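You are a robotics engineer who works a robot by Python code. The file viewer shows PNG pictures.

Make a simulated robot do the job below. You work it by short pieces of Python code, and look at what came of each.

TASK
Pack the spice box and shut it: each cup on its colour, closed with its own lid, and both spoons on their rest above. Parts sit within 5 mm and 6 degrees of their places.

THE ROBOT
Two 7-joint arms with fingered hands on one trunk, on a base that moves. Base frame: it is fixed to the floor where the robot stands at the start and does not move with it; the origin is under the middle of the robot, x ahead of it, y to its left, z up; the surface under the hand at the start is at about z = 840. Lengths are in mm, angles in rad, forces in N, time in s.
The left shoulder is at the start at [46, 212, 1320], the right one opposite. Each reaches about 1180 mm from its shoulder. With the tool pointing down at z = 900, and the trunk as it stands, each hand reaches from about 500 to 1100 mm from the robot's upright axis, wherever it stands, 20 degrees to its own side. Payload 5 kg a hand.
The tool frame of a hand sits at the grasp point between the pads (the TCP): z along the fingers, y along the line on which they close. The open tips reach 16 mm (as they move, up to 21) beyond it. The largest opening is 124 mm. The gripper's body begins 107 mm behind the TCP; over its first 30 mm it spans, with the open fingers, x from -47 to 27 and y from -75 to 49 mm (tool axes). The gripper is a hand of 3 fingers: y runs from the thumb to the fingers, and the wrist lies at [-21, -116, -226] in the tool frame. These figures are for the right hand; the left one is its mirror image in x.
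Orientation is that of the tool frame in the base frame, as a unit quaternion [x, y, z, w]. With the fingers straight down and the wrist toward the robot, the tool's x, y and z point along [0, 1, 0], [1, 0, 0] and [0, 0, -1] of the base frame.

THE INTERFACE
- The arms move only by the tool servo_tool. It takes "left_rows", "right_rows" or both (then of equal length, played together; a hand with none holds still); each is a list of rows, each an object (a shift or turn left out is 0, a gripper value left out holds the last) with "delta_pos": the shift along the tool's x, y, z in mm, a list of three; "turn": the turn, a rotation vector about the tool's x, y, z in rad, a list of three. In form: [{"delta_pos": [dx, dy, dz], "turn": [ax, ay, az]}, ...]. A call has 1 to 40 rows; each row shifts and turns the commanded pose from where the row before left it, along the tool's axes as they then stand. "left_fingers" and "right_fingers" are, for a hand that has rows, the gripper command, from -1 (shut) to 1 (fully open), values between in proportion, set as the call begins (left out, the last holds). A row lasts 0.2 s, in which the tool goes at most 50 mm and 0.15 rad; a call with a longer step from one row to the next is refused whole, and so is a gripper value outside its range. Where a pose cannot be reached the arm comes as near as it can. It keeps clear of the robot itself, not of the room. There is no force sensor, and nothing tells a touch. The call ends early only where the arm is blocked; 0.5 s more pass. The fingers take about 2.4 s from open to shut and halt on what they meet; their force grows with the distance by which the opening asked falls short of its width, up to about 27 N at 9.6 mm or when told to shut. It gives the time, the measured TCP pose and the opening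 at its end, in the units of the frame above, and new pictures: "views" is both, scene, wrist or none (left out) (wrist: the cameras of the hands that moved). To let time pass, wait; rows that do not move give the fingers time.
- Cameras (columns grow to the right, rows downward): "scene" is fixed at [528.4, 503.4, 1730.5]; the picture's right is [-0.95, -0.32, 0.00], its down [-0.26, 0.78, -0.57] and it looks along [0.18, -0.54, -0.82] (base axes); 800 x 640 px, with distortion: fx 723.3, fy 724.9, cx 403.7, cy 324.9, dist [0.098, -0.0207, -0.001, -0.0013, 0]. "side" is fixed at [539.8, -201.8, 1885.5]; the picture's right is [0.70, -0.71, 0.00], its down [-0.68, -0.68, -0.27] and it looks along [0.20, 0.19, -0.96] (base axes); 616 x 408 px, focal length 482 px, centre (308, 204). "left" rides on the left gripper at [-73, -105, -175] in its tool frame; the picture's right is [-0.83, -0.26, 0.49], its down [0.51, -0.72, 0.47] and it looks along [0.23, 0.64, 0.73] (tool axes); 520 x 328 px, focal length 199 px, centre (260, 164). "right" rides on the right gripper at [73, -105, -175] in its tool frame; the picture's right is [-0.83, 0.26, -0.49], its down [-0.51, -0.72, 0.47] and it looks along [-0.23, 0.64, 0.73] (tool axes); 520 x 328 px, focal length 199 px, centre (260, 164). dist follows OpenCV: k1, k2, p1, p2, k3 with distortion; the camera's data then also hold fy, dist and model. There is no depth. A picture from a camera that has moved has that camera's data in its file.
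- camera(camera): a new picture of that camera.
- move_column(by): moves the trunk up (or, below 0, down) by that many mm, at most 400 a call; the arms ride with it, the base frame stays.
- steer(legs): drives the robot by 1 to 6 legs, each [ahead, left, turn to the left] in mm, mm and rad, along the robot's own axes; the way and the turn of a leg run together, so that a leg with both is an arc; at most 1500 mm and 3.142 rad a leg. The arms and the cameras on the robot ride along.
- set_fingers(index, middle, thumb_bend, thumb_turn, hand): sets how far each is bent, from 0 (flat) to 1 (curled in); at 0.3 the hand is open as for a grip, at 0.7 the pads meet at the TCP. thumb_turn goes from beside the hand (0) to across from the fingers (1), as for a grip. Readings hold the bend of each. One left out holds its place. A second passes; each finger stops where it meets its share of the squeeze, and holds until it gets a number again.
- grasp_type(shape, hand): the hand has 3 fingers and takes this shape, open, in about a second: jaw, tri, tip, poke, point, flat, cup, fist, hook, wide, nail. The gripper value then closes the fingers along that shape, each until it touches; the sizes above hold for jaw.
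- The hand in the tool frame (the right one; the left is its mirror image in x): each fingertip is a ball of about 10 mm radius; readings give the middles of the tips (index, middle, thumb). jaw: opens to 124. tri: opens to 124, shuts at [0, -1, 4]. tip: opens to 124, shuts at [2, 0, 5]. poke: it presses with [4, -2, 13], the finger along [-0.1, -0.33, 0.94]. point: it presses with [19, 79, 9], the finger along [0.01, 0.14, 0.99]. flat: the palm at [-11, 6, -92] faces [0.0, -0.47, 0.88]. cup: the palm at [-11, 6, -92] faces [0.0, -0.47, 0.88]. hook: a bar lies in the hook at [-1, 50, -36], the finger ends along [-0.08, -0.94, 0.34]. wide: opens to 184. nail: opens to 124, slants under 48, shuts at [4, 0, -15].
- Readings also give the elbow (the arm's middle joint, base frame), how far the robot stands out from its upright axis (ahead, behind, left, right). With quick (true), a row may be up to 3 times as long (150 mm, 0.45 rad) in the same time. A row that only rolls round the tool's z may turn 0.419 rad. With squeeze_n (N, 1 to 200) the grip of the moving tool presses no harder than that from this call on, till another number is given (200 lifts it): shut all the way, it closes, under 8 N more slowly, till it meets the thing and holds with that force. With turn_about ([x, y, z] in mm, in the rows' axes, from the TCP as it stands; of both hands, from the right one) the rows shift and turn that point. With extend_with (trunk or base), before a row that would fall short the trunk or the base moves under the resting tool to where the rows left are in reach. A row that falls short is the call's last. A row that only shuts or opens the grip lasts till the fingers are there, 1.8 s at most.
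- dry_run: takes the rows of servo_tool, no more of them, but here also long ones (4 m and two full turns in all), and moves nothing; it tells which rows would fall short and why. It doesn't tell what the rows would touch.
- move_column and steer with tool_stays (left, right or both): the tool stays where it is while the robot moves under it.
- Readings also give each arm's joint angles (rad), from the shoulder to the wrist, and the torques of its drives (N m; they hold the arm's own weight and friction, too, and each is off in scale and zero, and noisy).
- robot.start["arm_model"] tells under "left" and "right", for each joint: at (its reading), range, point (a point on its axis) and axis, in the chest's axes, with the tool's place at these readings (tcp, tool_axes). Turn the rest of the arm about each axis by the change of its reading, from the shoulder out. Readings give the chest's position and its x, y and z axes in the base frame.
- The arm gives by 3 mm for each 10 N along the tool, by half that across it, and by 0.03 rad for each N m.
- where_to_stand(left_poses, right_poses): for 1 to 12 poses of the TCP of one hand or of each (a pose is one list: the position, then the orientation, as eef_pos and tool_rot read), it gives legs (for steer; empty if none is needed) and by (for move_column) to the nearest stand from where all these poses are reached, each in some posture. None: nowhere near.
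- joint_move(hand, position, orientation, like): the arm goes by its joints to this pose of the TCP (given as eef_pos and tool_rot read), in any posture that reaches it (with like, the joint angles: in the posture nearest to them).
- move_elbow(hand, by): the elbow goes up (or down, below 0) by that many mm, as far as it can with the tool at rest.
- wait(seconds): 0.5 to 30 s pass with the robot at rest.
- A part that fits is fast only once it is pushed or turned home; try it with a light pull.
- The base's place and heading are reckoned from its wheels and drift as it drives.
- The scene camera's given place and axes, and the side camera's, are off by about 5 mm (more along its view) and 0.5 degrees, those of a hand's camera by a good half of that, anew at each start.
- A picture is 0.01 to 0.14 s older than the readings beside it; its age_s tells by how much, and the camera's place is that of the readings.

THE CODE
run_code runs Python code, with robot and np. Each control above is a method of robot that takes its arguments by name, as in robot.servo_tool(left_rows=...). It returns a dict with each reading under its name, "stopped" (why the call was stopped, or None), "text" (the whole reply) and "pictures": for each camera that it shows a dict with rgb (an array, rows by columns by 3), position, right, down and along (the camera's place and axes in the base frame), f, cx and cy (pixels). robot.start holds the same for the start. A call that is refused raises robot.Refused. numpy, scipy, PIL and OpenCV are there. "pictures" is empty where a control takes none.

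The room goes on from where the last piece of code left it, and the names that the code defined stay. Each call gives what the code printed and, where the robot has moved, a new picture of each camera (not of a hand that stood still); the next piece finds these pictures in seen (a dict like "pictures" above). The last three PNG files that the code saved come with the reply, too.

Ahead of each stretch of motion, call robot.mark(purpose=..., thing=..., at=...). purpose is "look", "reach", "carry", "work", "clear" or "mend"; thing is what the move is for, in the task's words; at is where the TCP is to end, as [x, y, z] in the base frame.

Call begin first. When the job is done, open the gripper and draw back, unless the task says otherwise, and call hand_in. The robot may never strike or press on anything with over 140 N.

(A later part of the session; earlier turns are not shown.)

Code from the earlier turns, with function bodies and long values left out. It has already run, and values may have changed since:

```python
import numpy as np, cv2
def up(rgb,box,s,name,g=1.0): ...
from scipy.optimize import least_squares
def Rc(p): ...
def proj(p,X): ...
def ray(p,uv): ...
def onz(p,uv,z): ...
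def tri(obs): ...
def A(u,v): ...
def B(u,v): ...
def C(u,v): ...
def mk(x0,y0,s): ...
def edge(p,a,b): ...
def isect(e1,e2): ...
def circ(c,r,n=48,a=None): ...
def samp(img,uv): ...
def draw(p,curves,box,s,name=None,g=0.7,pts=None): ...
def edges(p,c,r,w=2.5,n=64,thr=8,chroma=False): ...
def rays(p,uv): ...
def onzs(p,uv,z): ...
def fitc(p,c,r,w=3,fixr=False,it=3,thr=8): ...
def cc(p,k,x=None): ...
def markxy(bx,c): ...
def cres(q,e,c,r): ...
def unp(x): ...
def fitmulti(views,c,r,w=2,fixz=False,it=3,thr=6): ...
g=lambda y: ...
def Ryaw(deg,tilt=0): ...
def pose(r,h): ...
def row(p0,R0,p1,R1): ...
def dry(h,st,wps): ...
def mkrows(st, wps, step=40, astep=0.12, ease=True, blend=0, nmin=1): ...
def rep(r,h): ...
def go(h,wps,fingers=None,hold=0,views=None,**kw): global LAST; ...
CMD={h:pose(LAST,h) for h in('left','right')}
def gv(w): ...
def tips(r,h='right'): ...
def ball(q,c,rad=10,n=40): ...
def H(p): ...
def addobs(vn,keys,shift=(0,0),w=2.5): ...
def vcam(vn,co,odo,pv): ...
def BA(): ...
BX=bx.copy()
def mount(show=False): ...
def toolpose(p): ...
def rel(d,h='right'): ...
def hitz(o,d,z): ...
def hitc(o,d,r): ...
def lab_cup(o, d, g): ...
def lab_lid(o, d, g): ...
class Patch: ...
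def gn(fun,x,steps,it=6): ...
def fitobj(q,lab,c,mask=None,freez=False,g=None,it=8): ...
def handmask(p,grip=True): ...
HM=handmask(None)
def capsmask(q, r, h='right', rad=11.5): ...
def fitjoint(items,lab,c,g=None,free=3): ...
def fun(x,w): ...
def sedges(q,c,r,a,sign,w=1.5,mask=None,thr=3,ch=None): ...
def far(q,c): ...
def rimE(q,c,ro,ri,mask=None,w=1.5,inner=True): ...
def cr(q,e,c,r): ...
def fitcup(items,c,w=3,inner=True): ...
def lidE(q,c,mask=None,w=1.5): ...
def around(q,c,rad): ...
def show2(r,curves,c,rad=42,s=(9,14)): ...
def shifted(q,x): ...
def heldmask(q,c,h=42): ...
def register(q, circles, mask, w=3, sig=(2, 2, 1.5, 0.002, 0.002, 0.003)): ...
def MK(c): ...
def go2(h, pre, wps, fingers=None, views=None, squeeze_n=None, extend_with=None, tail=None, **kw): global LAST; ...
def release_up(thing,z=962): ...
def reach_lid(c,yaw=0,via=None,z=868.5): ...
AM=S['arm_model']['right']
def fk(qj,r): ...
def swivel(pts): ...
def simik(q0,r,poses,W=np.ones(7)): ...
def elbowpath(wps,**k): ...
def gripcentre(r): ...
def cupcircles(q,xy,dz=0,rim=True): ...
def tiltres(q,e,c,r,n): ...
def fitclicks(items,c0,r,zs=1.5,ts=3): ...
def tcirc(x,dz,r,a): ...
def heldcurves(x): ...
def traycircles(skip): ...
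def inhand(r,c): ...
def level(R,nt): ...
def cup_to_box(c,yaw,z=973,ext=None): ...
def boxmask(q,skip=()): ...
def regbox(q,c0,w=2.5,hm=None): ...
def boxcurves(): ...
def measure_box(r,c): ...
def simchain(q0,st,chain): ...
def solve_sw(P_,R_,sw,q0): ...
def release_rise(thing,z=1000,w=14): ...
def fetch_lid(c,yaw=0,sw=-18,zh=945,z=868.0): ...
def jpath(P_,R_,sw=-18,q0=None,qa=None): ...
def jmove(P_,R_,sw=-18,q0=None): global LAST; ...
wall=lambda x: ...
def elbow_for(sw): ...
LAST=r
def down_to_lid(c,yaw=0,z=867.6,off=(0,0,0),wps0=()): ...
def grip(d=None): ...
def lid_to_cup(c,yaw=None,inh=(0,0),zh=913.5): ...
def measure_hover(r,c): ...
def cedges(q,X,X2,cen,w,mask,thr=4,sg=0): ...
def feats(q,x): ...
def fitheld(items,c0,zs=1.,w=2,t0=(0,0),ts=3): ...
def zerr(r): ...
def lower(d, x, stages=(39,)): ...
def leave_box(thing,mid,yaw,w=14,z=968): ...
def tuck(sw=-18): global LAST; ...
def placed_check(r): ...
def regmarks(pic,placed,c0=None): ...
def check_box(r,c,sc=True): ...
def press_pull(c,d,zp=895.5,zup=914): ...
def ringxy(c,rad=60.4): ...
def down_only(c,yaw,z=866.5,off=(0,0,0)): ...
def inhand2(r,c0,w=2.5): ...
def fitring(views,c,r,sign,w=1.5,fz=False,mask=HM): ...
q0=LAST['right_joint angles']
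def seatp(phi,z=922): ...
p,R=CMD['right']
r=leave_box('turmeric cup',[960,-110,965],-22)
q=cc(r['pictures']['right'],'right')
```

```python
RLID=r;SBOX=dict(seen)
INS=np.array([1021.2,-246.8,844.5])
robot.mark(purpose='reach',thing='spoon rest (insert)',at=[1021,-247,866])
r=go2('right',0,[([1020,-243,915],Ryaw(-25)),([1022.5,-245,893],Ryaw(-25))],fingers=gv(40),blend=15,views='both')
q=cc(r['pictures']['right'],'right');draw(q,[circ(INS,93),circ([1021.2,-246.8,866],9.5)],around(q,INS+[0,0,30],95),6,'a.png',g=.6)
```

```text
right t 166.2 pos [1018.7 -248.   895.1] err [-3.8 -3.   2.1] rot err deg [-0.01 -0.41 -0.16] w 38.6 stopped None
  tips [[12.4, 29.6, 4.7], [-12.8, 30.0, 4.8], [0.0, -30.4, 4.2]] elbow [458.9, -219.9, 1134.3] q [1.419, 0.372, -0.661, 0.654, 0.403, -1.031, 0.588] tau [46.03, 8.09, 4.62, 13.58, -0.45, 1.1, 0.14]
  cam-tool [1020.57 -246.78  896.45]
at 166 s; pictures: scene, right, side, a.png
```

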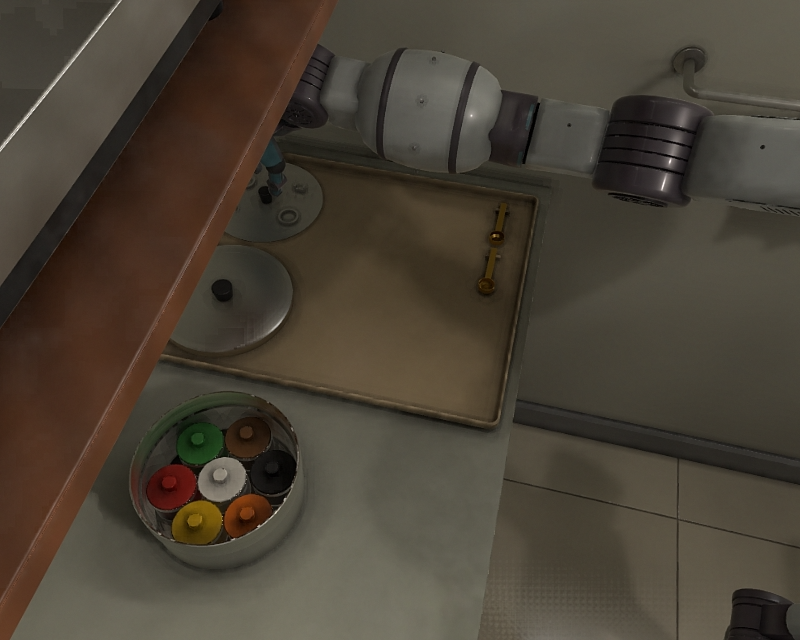

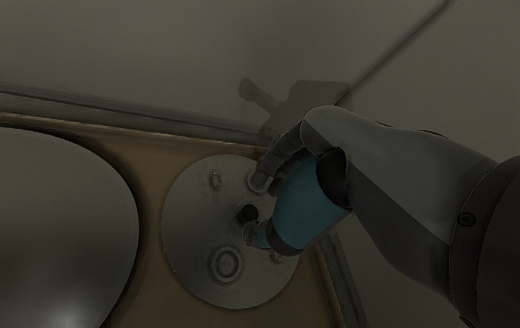

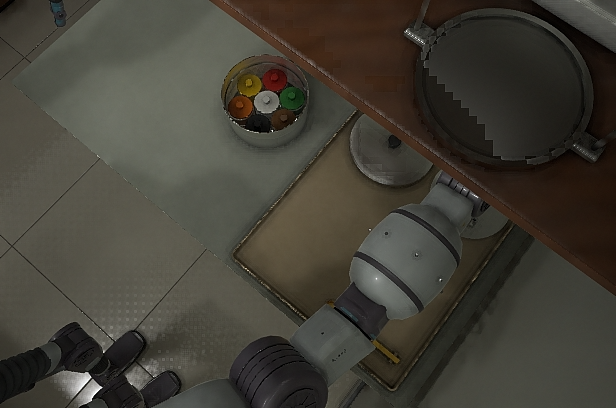

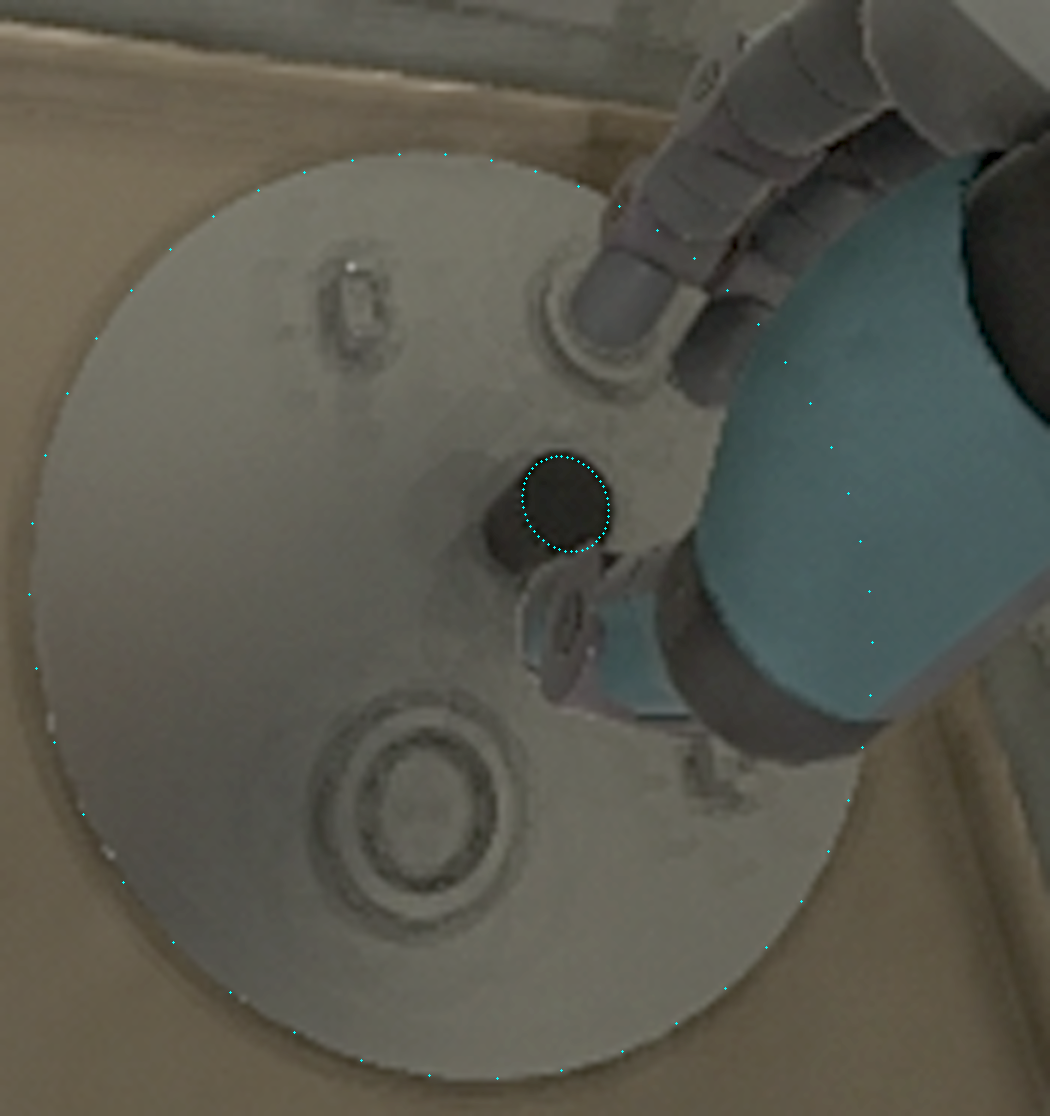

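```python
RINS=r
go('right',[rel([-0.6,0.7,-29.5])],step=12)
r=go('right',[],fingers=-1,hold=3,squeeze_n=27,views='both');print(gripcentre(r),toolpose(r['pictures']['right'])[0]);RG=r
q=cc(r['pictures']['right'],'right');draw(q,[circ(INS,93)],around(q,INS+[0,0,30],95),5,'a.png',g=.6)
```

```text
right t 167.4 pos [1019.1 -246.6  864.6] err [-2.8 -2.3  1.1] rot err deg [-0.01 -0.41 -0.32] w 38.6 stopped None
  tips [[12.4, 29.6, 4.7], [-12.8, 30.0, 4.8], [0.0, -30.4, 4.2]] elbow [463.3, -209.2, 1130.4] q [1.405, 0.351, -0.66, 0.599, 0.391, -0.976, 0.588] tau [47.22, 7.66, 4.57, 13.52, -0.48, 1.29, 0.17]
right t 169.3 pos [1019.4 -246.5  864.6] err [-2.5 -2.2  1.1] rot err deg [-0.01 -0.41 -0.32] w 11.4 stopped None
  tips [[12.3, 14.1, 4.9], [-11.6, 14.0, 4.5], [0.1, -17.7, 3.0]] elbow [463.3, -209.2, 1130.4] q [1.405, 0.351, -0.66, 0.599, 0.391, -0.976, 0.59] tau [46.76, 7.2, 4.76, 13.63, -0.43, 1.27, 0.25]
(array([0.41, 0.42]), np.float64(18.125064888602296)) [1019.46 -245.42  866.69]
at 169 s; pictures: scene, right, side, a.png
```

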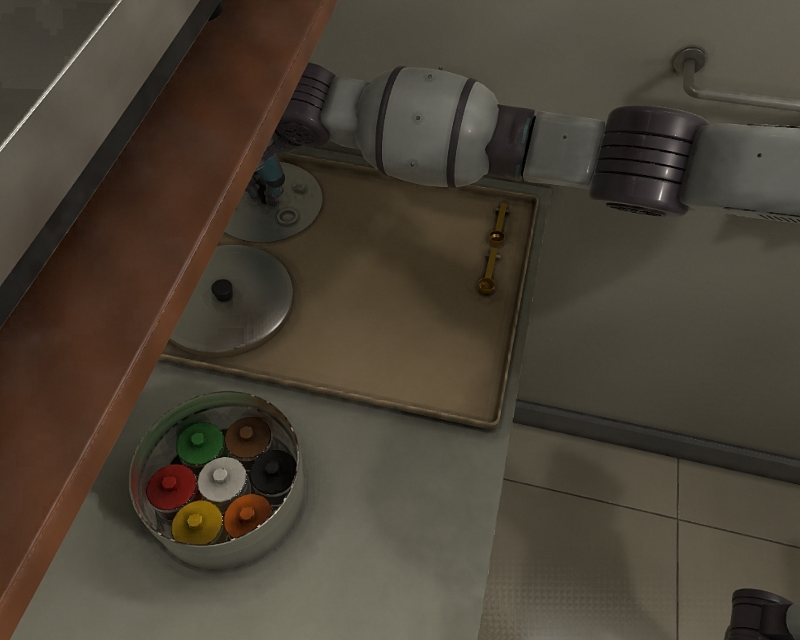

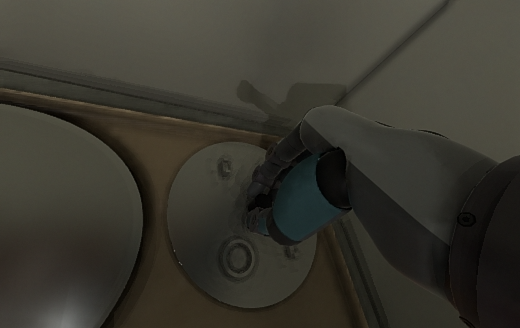

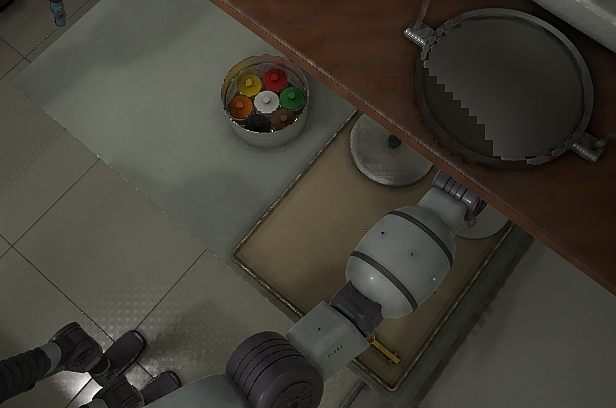

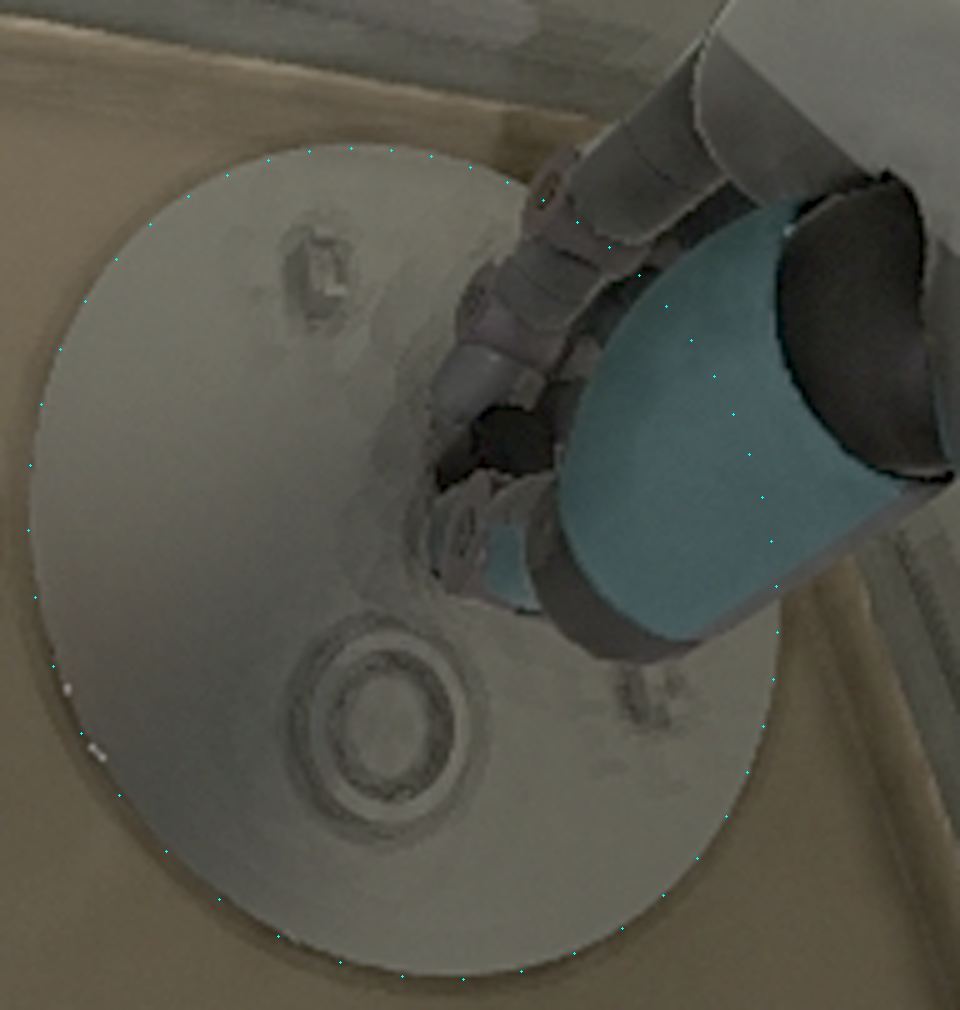

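```python
p,R=CMD['right']
robot.mark(purpose='carry',thing='spoon rest (insert)',at=[848,234,926])
wps=[([p[0]-8,p[1]+6,925],R),([915,20,985],Ryaw(22)),([849.5,235,985],Ryaw(66))]
elbowpath(wps)
r=go2('right',0,[([p[0],p[1],p[2]+14],R)],step=7,ease=False,tail=[(wps,dict(step=30,astep=.09,blend=40))],views='both');print(gripcentre(r))
q=cc(r['pictures']['right'],'right');tp,tR=toolpose(r['pictures']['right'])
draw(q,[circ(tp+[0,0,-22],93),circ(np.r_[BX[:2],927.5],96.5)],around(q,np.r_[BX[:2],950],105),5,'a.png',g=.6)
q=cc(r['pictures']['scene'],'scene');draw(q,[circ(tp+[0,0,-22],93),circ(np.r_[BX[:2],927.5],96.5)],around(q,np.r_[BX[:2],950],105),4,'b.png',g=.6)
```

```text
elbow most right [ 430.32 -247.01 1098.  ] end [ 468.96 -123.6  1100.76] q [ 1.37  0.18 -0.81  1.18  1.1  -1.3  -0.48]
right t 175.0 pos [848.1 235.3 986.8] err [-1.4  0.3  1.8] rot err deg [-0.14 -0.09 -0.13] w 10.7 stopped None
  tips [[12.4, 13.4, 3.7], [-14.3, 13.0, 4.1], [0.4, -16.1, 3.2]] elbow [470.2, -132.5, 1105.1] q [1.374, 0.192, -0.834, 1.194, 1.114, -1.29, -0.461] tau [44.39, -0.13, 10.88, 12.3, 1.03, 1.23, 0.12]
  cam-tool [847.32 236.28 987.85]
(array([-0.78,  1.57]), np.float64(17.708026052330908))
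at 175 s; pictures: scene, right, side, a.png, b.png
```

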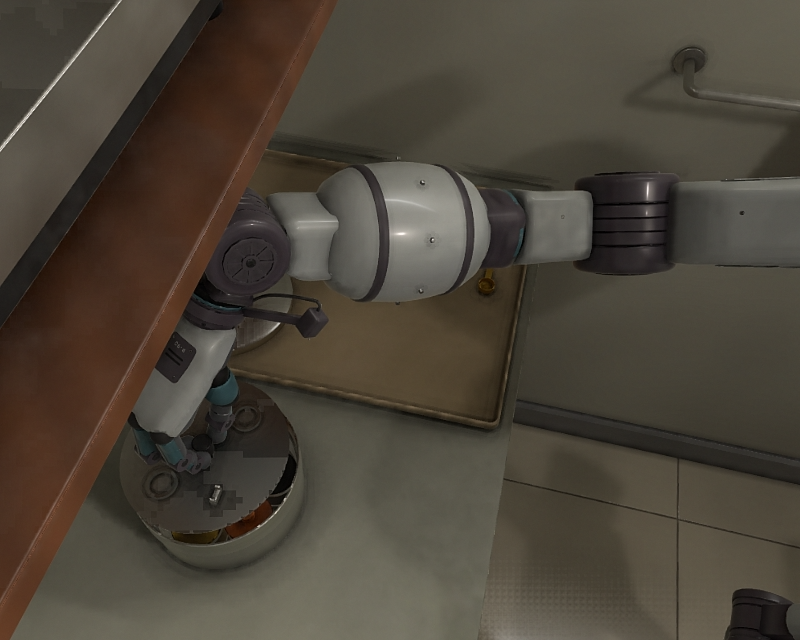

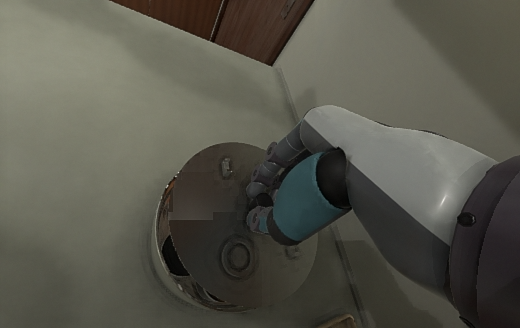

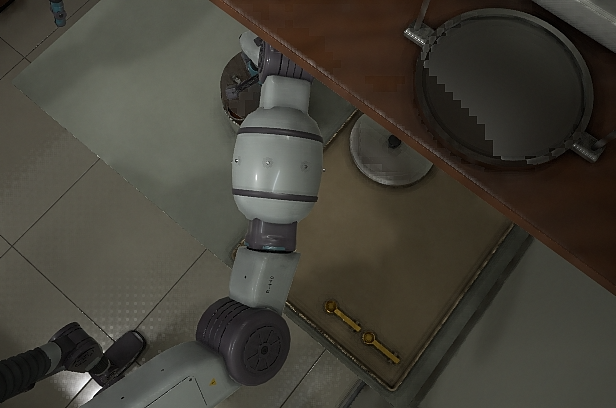

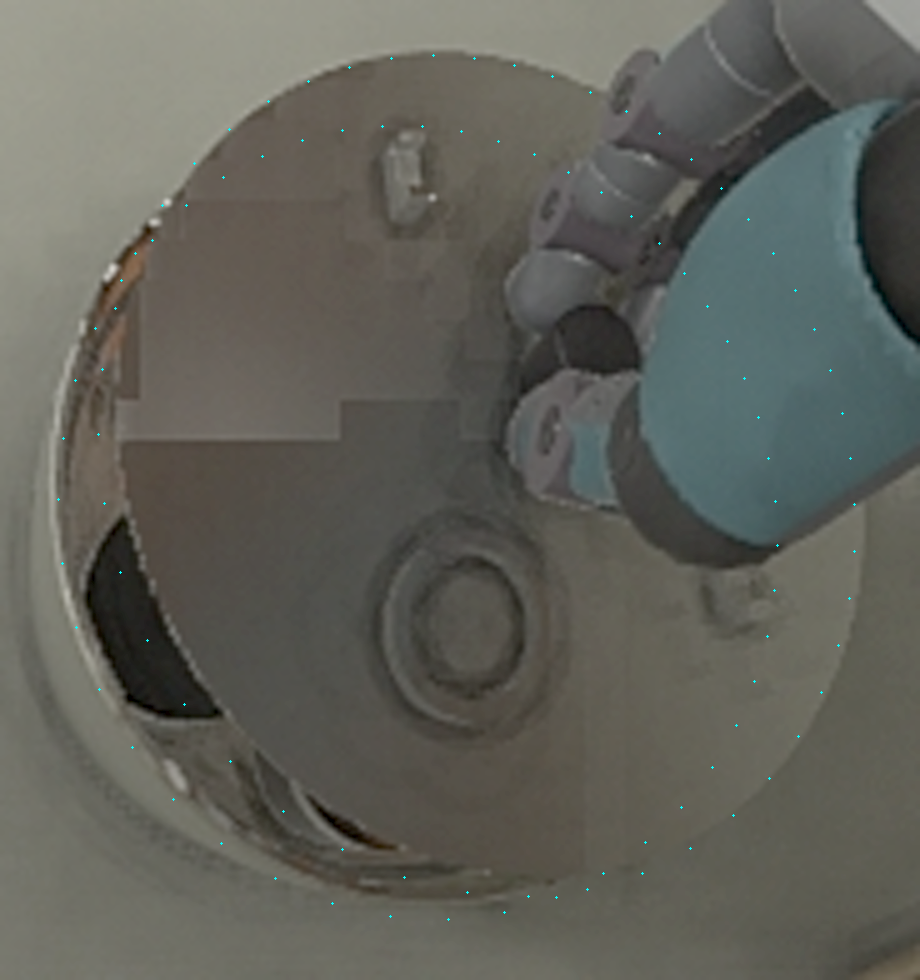

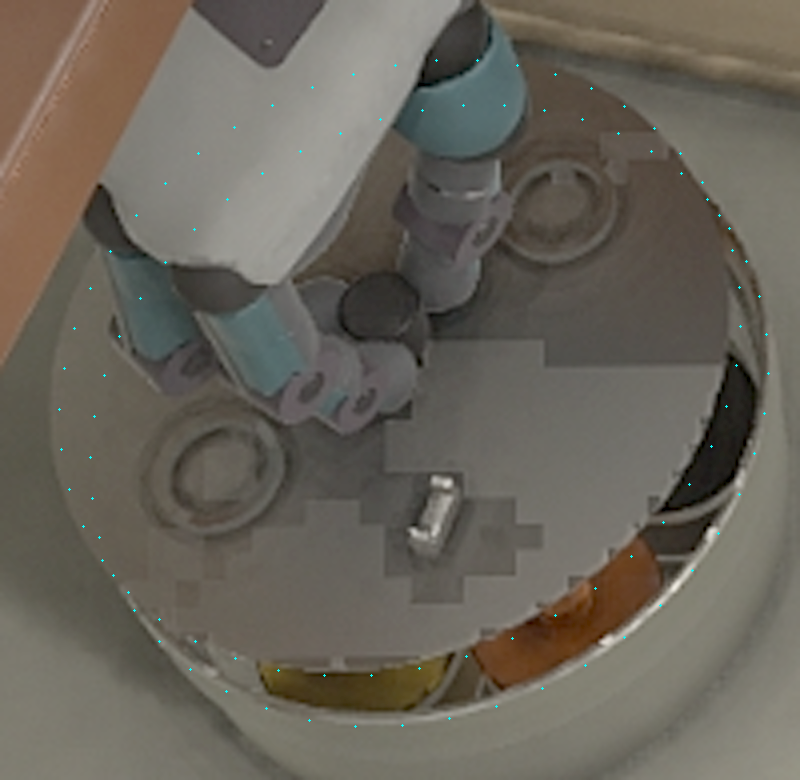

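```python
RH=r
def tcirc(x,r,a):
    n=np.array([x[3],x[4],1.]);n/=np.linalg.norm(n);u=np.cross([0,1,0],n);u/=np.linalg.norm(u);v=np.cross(n,u)
    return np.array(x[:3])+r*(np.cos(a)[:,None]*u+np.sin(a)[:,None]*v)
def tedges(q,x,r,a,w=2,mask=None,thr=4,sign=0):
    uv=proj(q,tcirc(x,r,a));t=proj(q,tcirc(x,r,a+.01))-uv;t/=np.linalg.norm(t,axis=1)[:,None];nn=np.stack([t[:,1],-t[:,0]],1)
    nn*=np.sign(((uv-proj(q,x[:3]))*nn).sum(1))[:,None]
    s=np.arange(-w-.5,w+.51,.125);g_=uv[:,None]+s[None,:,None]*nn[:,None]
    v=sum(samp(q['rgb'],g_+k*t[:,None]) for k in(-1.4,-.7,0,.7,1.4))/5
    if sign==0: g=np.linalg.norm(v[:,8:]-v[:,:-8],axis=2)
    else: v=v.mean(2);g=sign*(v[:,8:]-v[:,:-8])
    ss=s[4:-4];out=[];Hh,W=q['rgb'].shape[:2]
    for i in range(len(a)):
        j=np.argmax(g[i])
        if j<1 or j>len(ss)-2 or g[i,j]<thr: continue
        lo,hi=max(j-6,0),min(j+7,len(ss));ww=np.clip(g[i,lo:hi]-.7*g[i,j],0,None);e=uv[i]+nn[i]*(ww@ss[lo:hi])/ww.sum()
        if 1<e[0]<W-2 and 1<e[1]<Hh-2 and (mask is None or not mask[int(round(e[1])),int(round(e[0]))]): out.append(e)
    return np.array(out).reshape(-1,2)
def tres(q,e,x,r):
    n=np.array([x[3],x[4],1.]);n/=np.linalg.norm(n)
    D=np.array([ray(q,v) for v in e]);t=((np.array(x[:3])-q['position'])@n)/(D@n);P=q['position']+D*t[:,None]
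    return np.linalg.norm(P-x[:3],axis=1)-r
A128=np.linspace(0,2*np.pi,160,endpoint=False)
def fitdisc(items,x0,r,w=2.5,zs=3,ts=3,rs=.01,thr=4):
    x=np.r_[x0,r].astype(float);xs=x.copy()
    for it in range(4):
        E=[tedges(q,x[:5],x[5],a,w if it==0 else 1.3,m,thr,sg) for q,a,m,sg in items]
        f=lambda y:np.r_[np.concatenate([np.arcsinh(tres(it_[0],e,y,y[5])/.3) for it_,e in zip(items,E) if len(e)])*.5,(y[2]-xs[2])/zs,(y[3:5]-xs[3:5])/np.radians(ts),(y[5]-r)/rs]
        s=least_squares(f,x,x_scale=[1,1,1,.01,.01,1]);x=s.x
    print('c',x[:3],'tilt',np.degrees(x[3:5]),'r',round(x[5],2),[len(e) for e in E],'med mm',round(float(np.median(abs(np.sinh(s.fun[:-4]*2)*.3))),2));return x,E
qh=cc(RH['pictures']['right'],'right');qs=cc(RH['pictures']['scene'],'scene');tp,tR=toolpose(RH['pictures']['right'])
# on tray, before the grip and at the grip
for rr in(RINS,RG):
    q=cc(rr['pictures']['right'],'right');x,E=fitdisc([(q,A128,HM,0)],np.r_[INS,0,0],93,zs=.01,ts=.01,rs=3)
    t0,R0=toolpose(rr['pictures']['right']);print('  in tool',R0.T@(x[:3]-t0))
x0=np.r_[tp+[1,1,-22],0,0]
xh,Eh=fitdisc([(qh,A128,HM,0)],x0,93,zs=1,ts=2);print('  in tool',tR.T@(xh[:3]-tp))
m=np.zeros((640,800),bool);cv2.fillPoly(m.view(np.uint8),[np.array([[118,440],[130,410],[160,330],[245,330],[245,400],[200,440],[135,450]])],1)
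xs,Es=fitdisc([(qs,A128,m,0)],xh[:5],93,zs=1,ts=2)
xb,Eb=fitdisc([(qh,A128,HM,0),(qs,A128,m,0)],xh[:5],93,zs=3,ts=3)
draw(qh,[tcirc(xh,93,A128)],around(qh,np.r_[BX[:2],950],105),5,'a.png',g=.6,pts=Eh[0]);draw(qs,[tcirc(xs,93,A128)],around(qs,np.r_[BX[:2],950],105),5,'b.png',g=.6,pts=Es[0])
```

```text
c [1021.41 -247.37  844.5 ] tilt [-0. -0.] r 93.25 [117] med mm 0.1
  in tool [-0.3   0.76 51.95]
c [1022.29 -247.43  844.5 ] tilt [-0. -0.] r 93.51 [118] med mm 0.09
  in tool [-0.66  3.29 22.21]
c [849.54 238.95 966.87] tilt [-0.07  1.31] r 93.0 [106] med mm 0.12
  in tool [-0.91  3.31 20.99]
c [850.7  235.67 967.1 ] tilt [-0.04  1.8 ] r 93.0 [106] med mm 0.18
c [849.3  236.85 968.63] tilt [1.75 0.82] r 93.0 [92, 101] med mm 0.26
at 175 s; pictures: a.png, b.png
```

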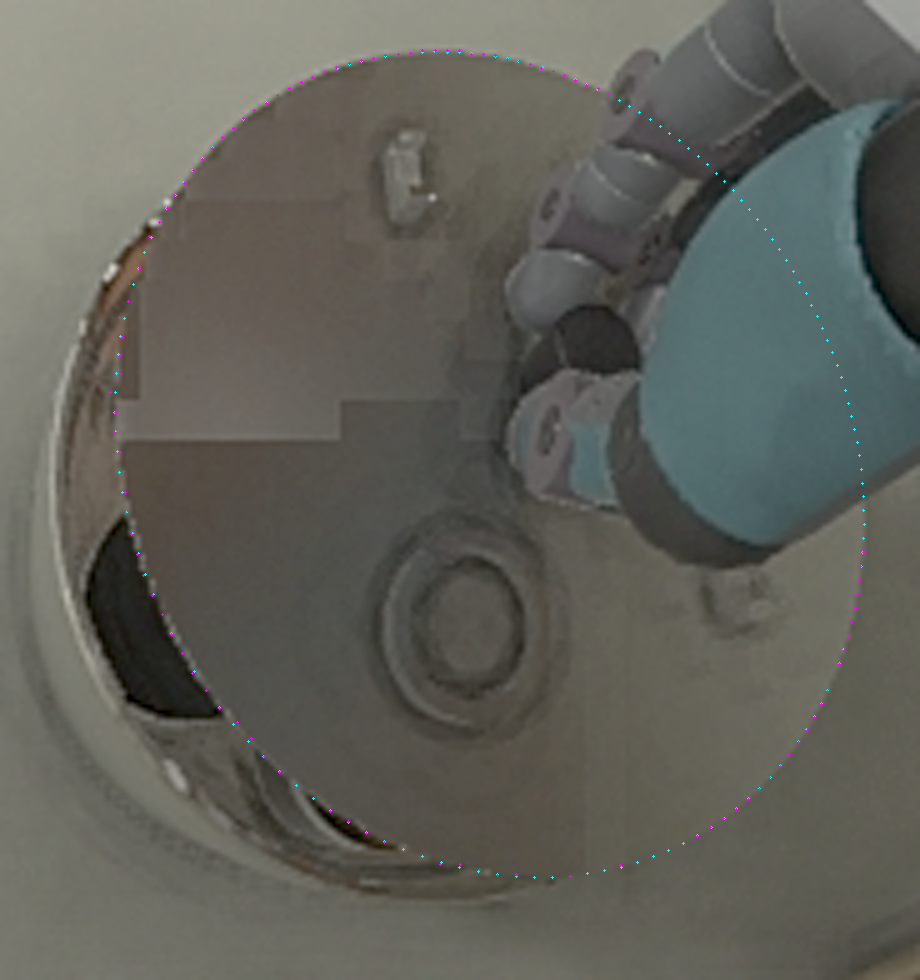

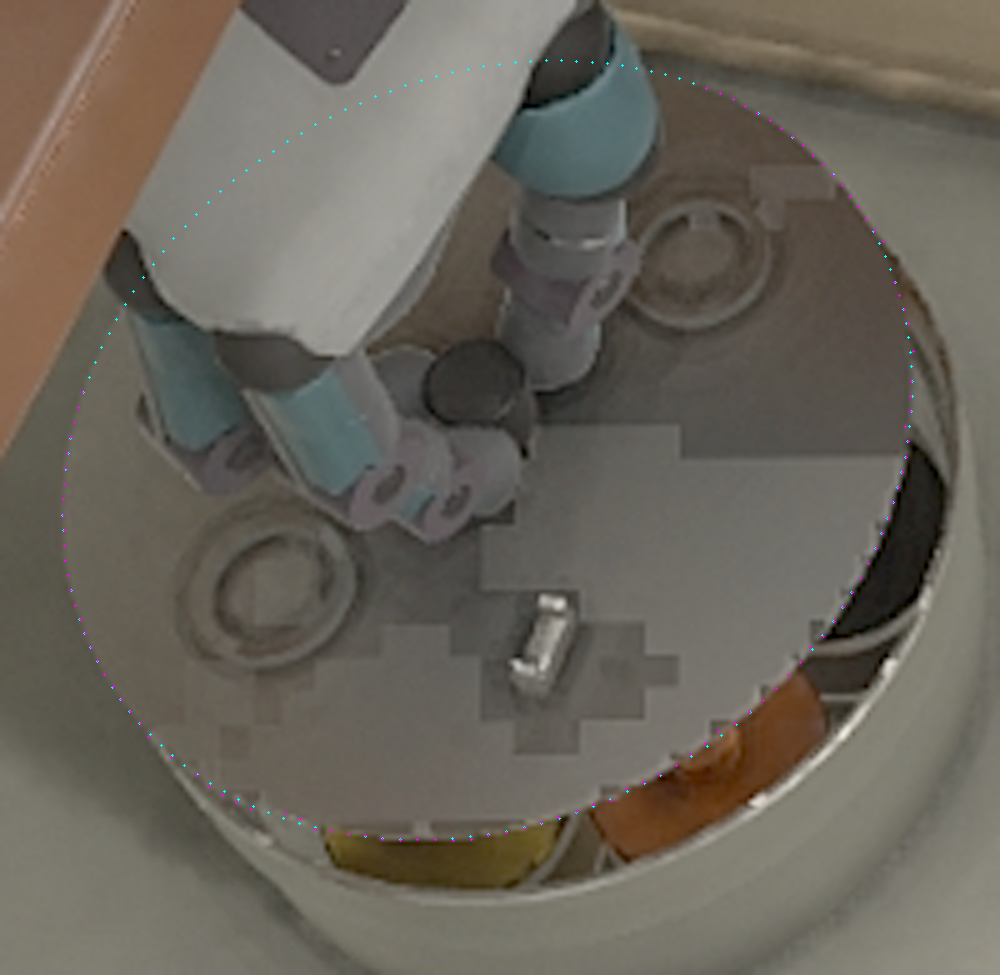

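```python
q1=cc(SBOX['scene'],'scene');q2=cc(SBOX['side'],'side')
im1=draw(q1,[],around(q1,np.r_[BX[:2],915],100),6,'a.png',g=.6);print(around(q1,np.r_[BX[:2],915],100))
im2=draw(q2,[circ(np.r_[BX[:2],927.5],96.5,100)],around(q2,np.r_[BX[:2],915],100),10,'b.png',g=.6);print(around(q2,np.r_[BX[:2],915],100))
draw(qh,[],(140,150,300,325),7,'c.png',g=.5);
```

```text
(np.float64(122.48157893404289), np.float64(384.4741703046959), np.float64(306.5042569917409), np.float64(566.3168215902575))
(np.float64(218.08617361731427), np.float64(49.878100622348455), np.float64(309.79114793390494), np.float64(145.0910020542932))
at 175 s; pictures: a.png, b.png, c.png
```

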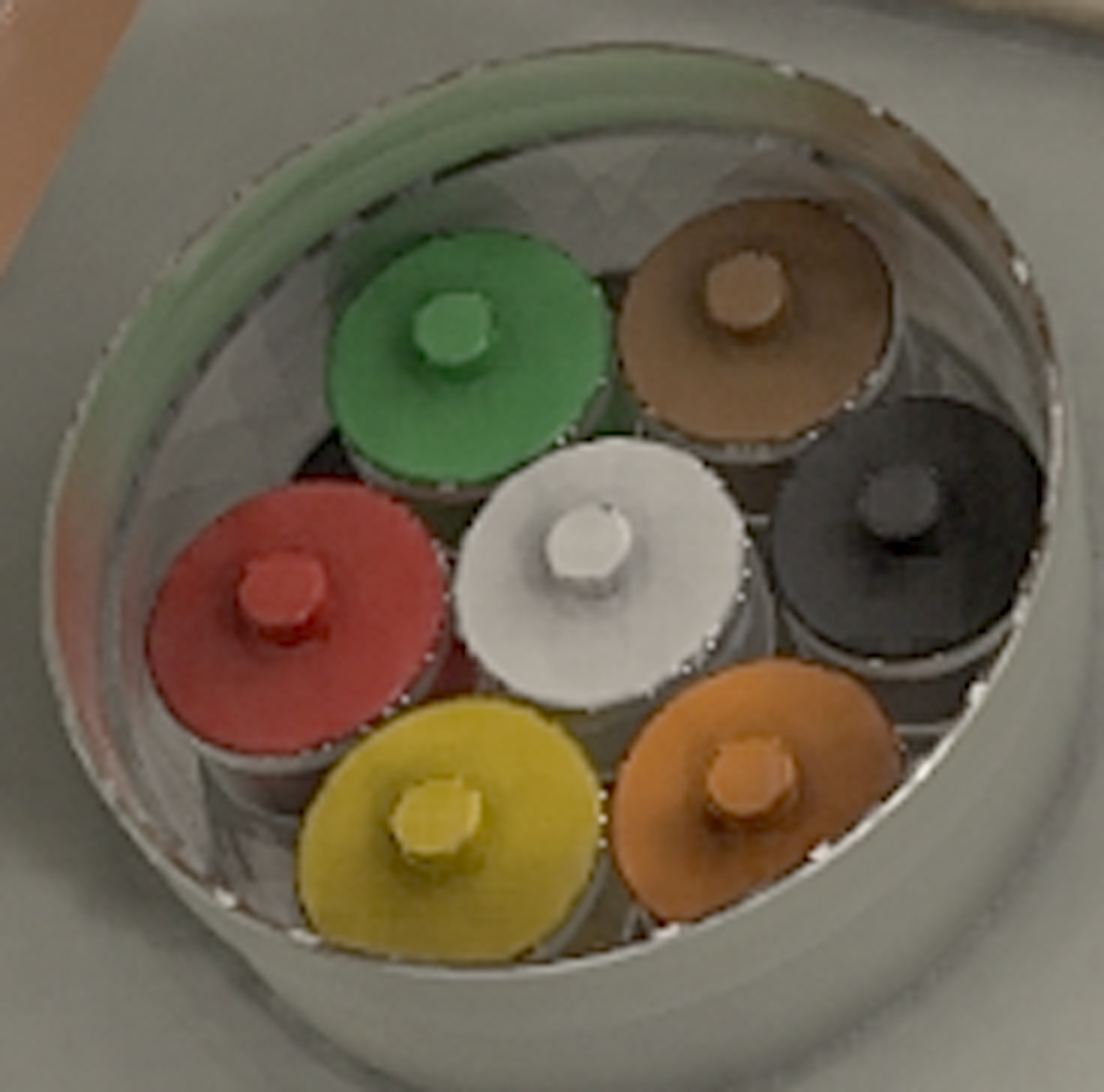

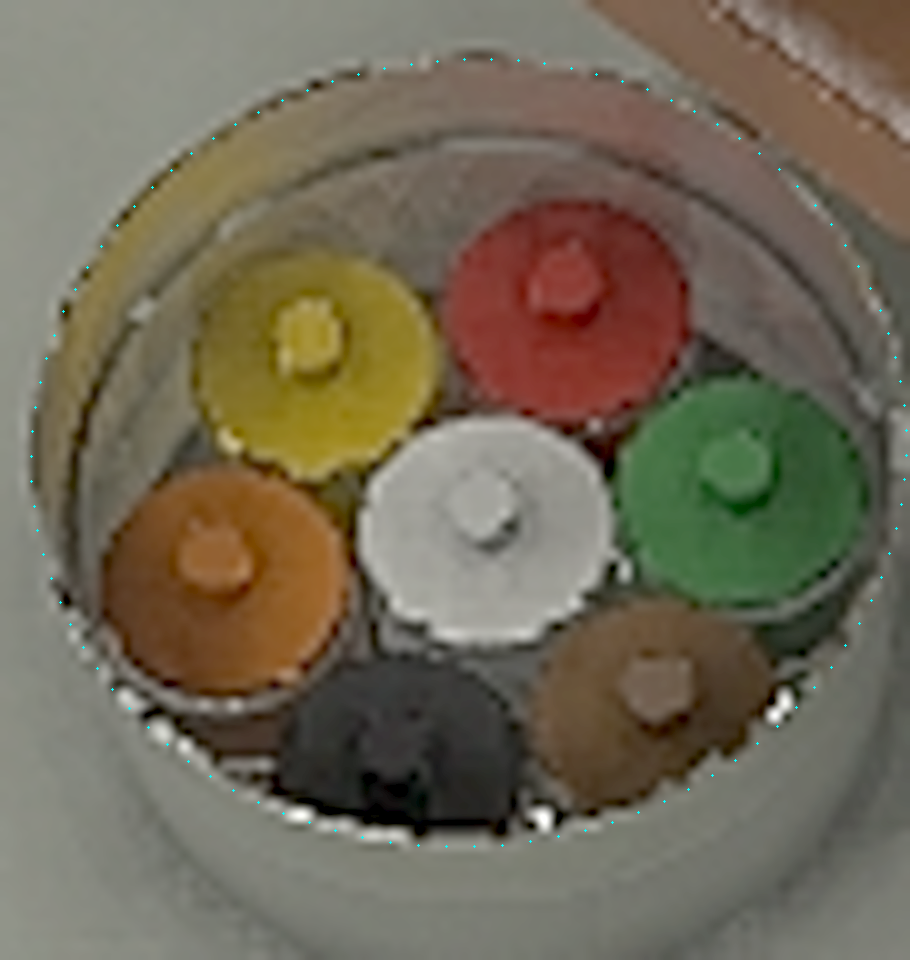

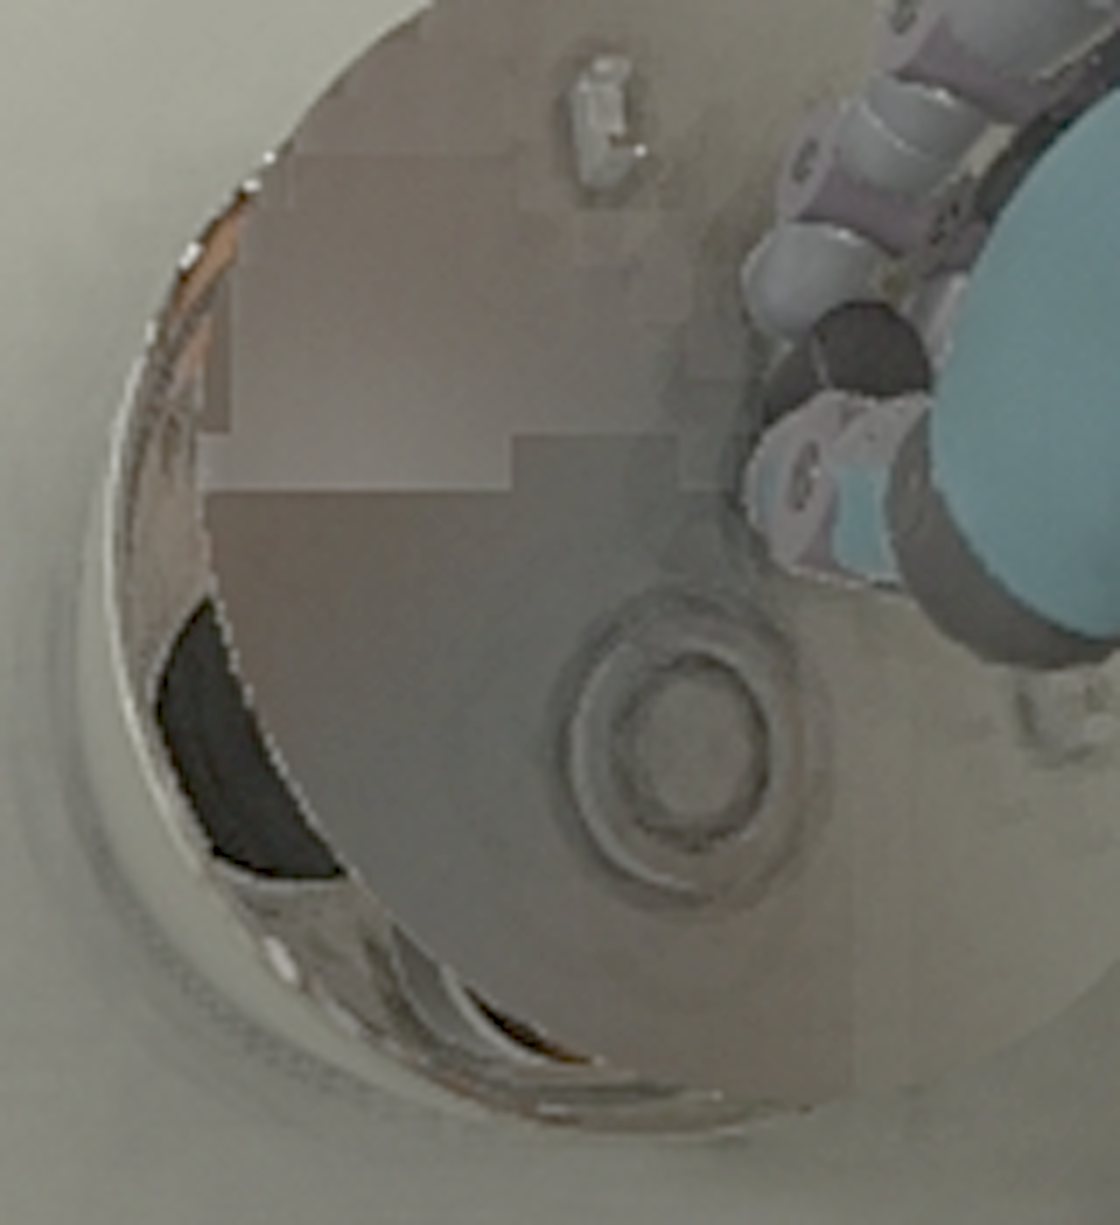

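```python
f1=mk(122,384,6);f2=mk(218,49,10);f3=mk(140,150,7)
e1=np.array([f1(*p) for p in [(620,43),(787,70),(877,110),(1021,268),(1056,400),(1050,510),(1022,600),(977,695),(900,783),(820,852),(665,932),(500,973),(400,968),(303,937),(224,898),(110,790),(66,700),(48,590),(72,435),(147,298),(240,197),(380,103),(478,68)]])
e2=np.array([f2(*p) for p in [(478,55),(345,78),(200,148),(95,255),(35,440),(65,600),(125,700),(165,735),(300,815),(450,838),(780,708),(870,290),(760,140),(600,72)]])
e3=np.array([f3(*p) for p in [(268,158),(250,185),(188,254),(152,330),(122,420),(110,520),(113,620),(135,725),(175,810),(283,962),(345,1028),(450,1098),(540,1122),(640,1131),(740,1123)]])
def fc(items,z=None,r=None):
    g=lambda y:(np.r_[y[:2],y[2] if z is None else z,0,0],y[3] if r is None else r)
    s=least_squares(lambda y:np.concatenate([tres(q,e,*g(y)) for q,e in items]),[848,233,928,96],loss='soft_l1',f_scale=.5);print(g(s.x)[0][:3],round(g(s.x)[1],2),'rms',round(float(s.fun.std()),2));return g(s.x)
fc([(q1,e1),(q2,e2)]);fc([(q1,e1),(q2,e2),(qh,e3)]);fc([(q1,e1),(qh,e3)])
for z in(927.5,929.5):
    for it in([(q1,e1)],[(q2,e2)],[(qh,e3)]): fc(it,z=z)
    fc([(qh,e3)],z=z,r=96)
```

```text
[848.17 233.23 930.45] 95.49 rms 0.57
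[847.42 233.8  931.73] 95.33 rms 1.3
[844.77 235.92 938.5 ] 94.53 rms 0.51
[849.35 232.24 927.5 ] 95.78 rms 0.39
[849.16 234.47 927.5 ] 95.94 rms 0.76
[847.65 237.99 927.5 ] 97.21 rms 0.46
[846.38 237.23 927.5 ] 96 rms 0.54
[848.55 232.91 929.5 ] 95.54 rms 0.39
[848.51 233.56 929.5 ] 95.74 rms 0.76
[846.71 237.41 929.5 ] 96.39 rms 0.46
[846.3  237.17 929.5 ] 96 rms 0.47
at 175 s; pictures: none, as the robot has not moved
```

```python
p,R=CMD['right'];nt=R.T@np.array([0,.024,1]);R1=level(R,nt)
r=go2('right',0,[(p+[-2.8,-2.7,-31],R1)],step=12,views='both');RH2=r
qh=cc(r['pictures']['right'],'right');qs=cc(r['pictures']['scene'],'scene');tp,tR=toolpose(r['pictures']['right'])
x0=np.r_[tp+tR@[-.9,3.3,21],0,0]
xh,Eh=fitdisc([(qh,A128,HM,0)],x0,93,zs=1,ts=2,w=1.3);print('  in tool',tR.T@(xh[:3]-tp))
draw(qh,[],(150,130,330,320),6,'a.png',g=.55);draw(qs,[],(120,384,310,560),6,'b.png',g=.55);
```

```text
right t 176.1 pos [846.4 231.7 956.2] err [-0.3 -0.6  2.2] rot err deg [ 0.04  0.05 -0.24] w 10.7 stopped None
  tips [[12.4, 13.4, 3.7], [-14.3, 13.0, 4.1], [0.4, -16.1, 3.2]] elbow [462.1, -133.1, 1085.3] q [1.33, 0.199, -0.826, 1.185, 1.117, -1.244, -0.496] tau [44.49, 0.3, 10.26, 12.04, 1.06, 1.2, 0.21]
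  cam-tool [844.62 231.03 956.23]
c [846.6  234.29 936.06] tilt [0.69 0.39] r 93.0 [105] med mm 0.23
  in tool [-0.67  3.34 20.24]
at 176 s; pictures: scene, right, side, a.png, b.png
```

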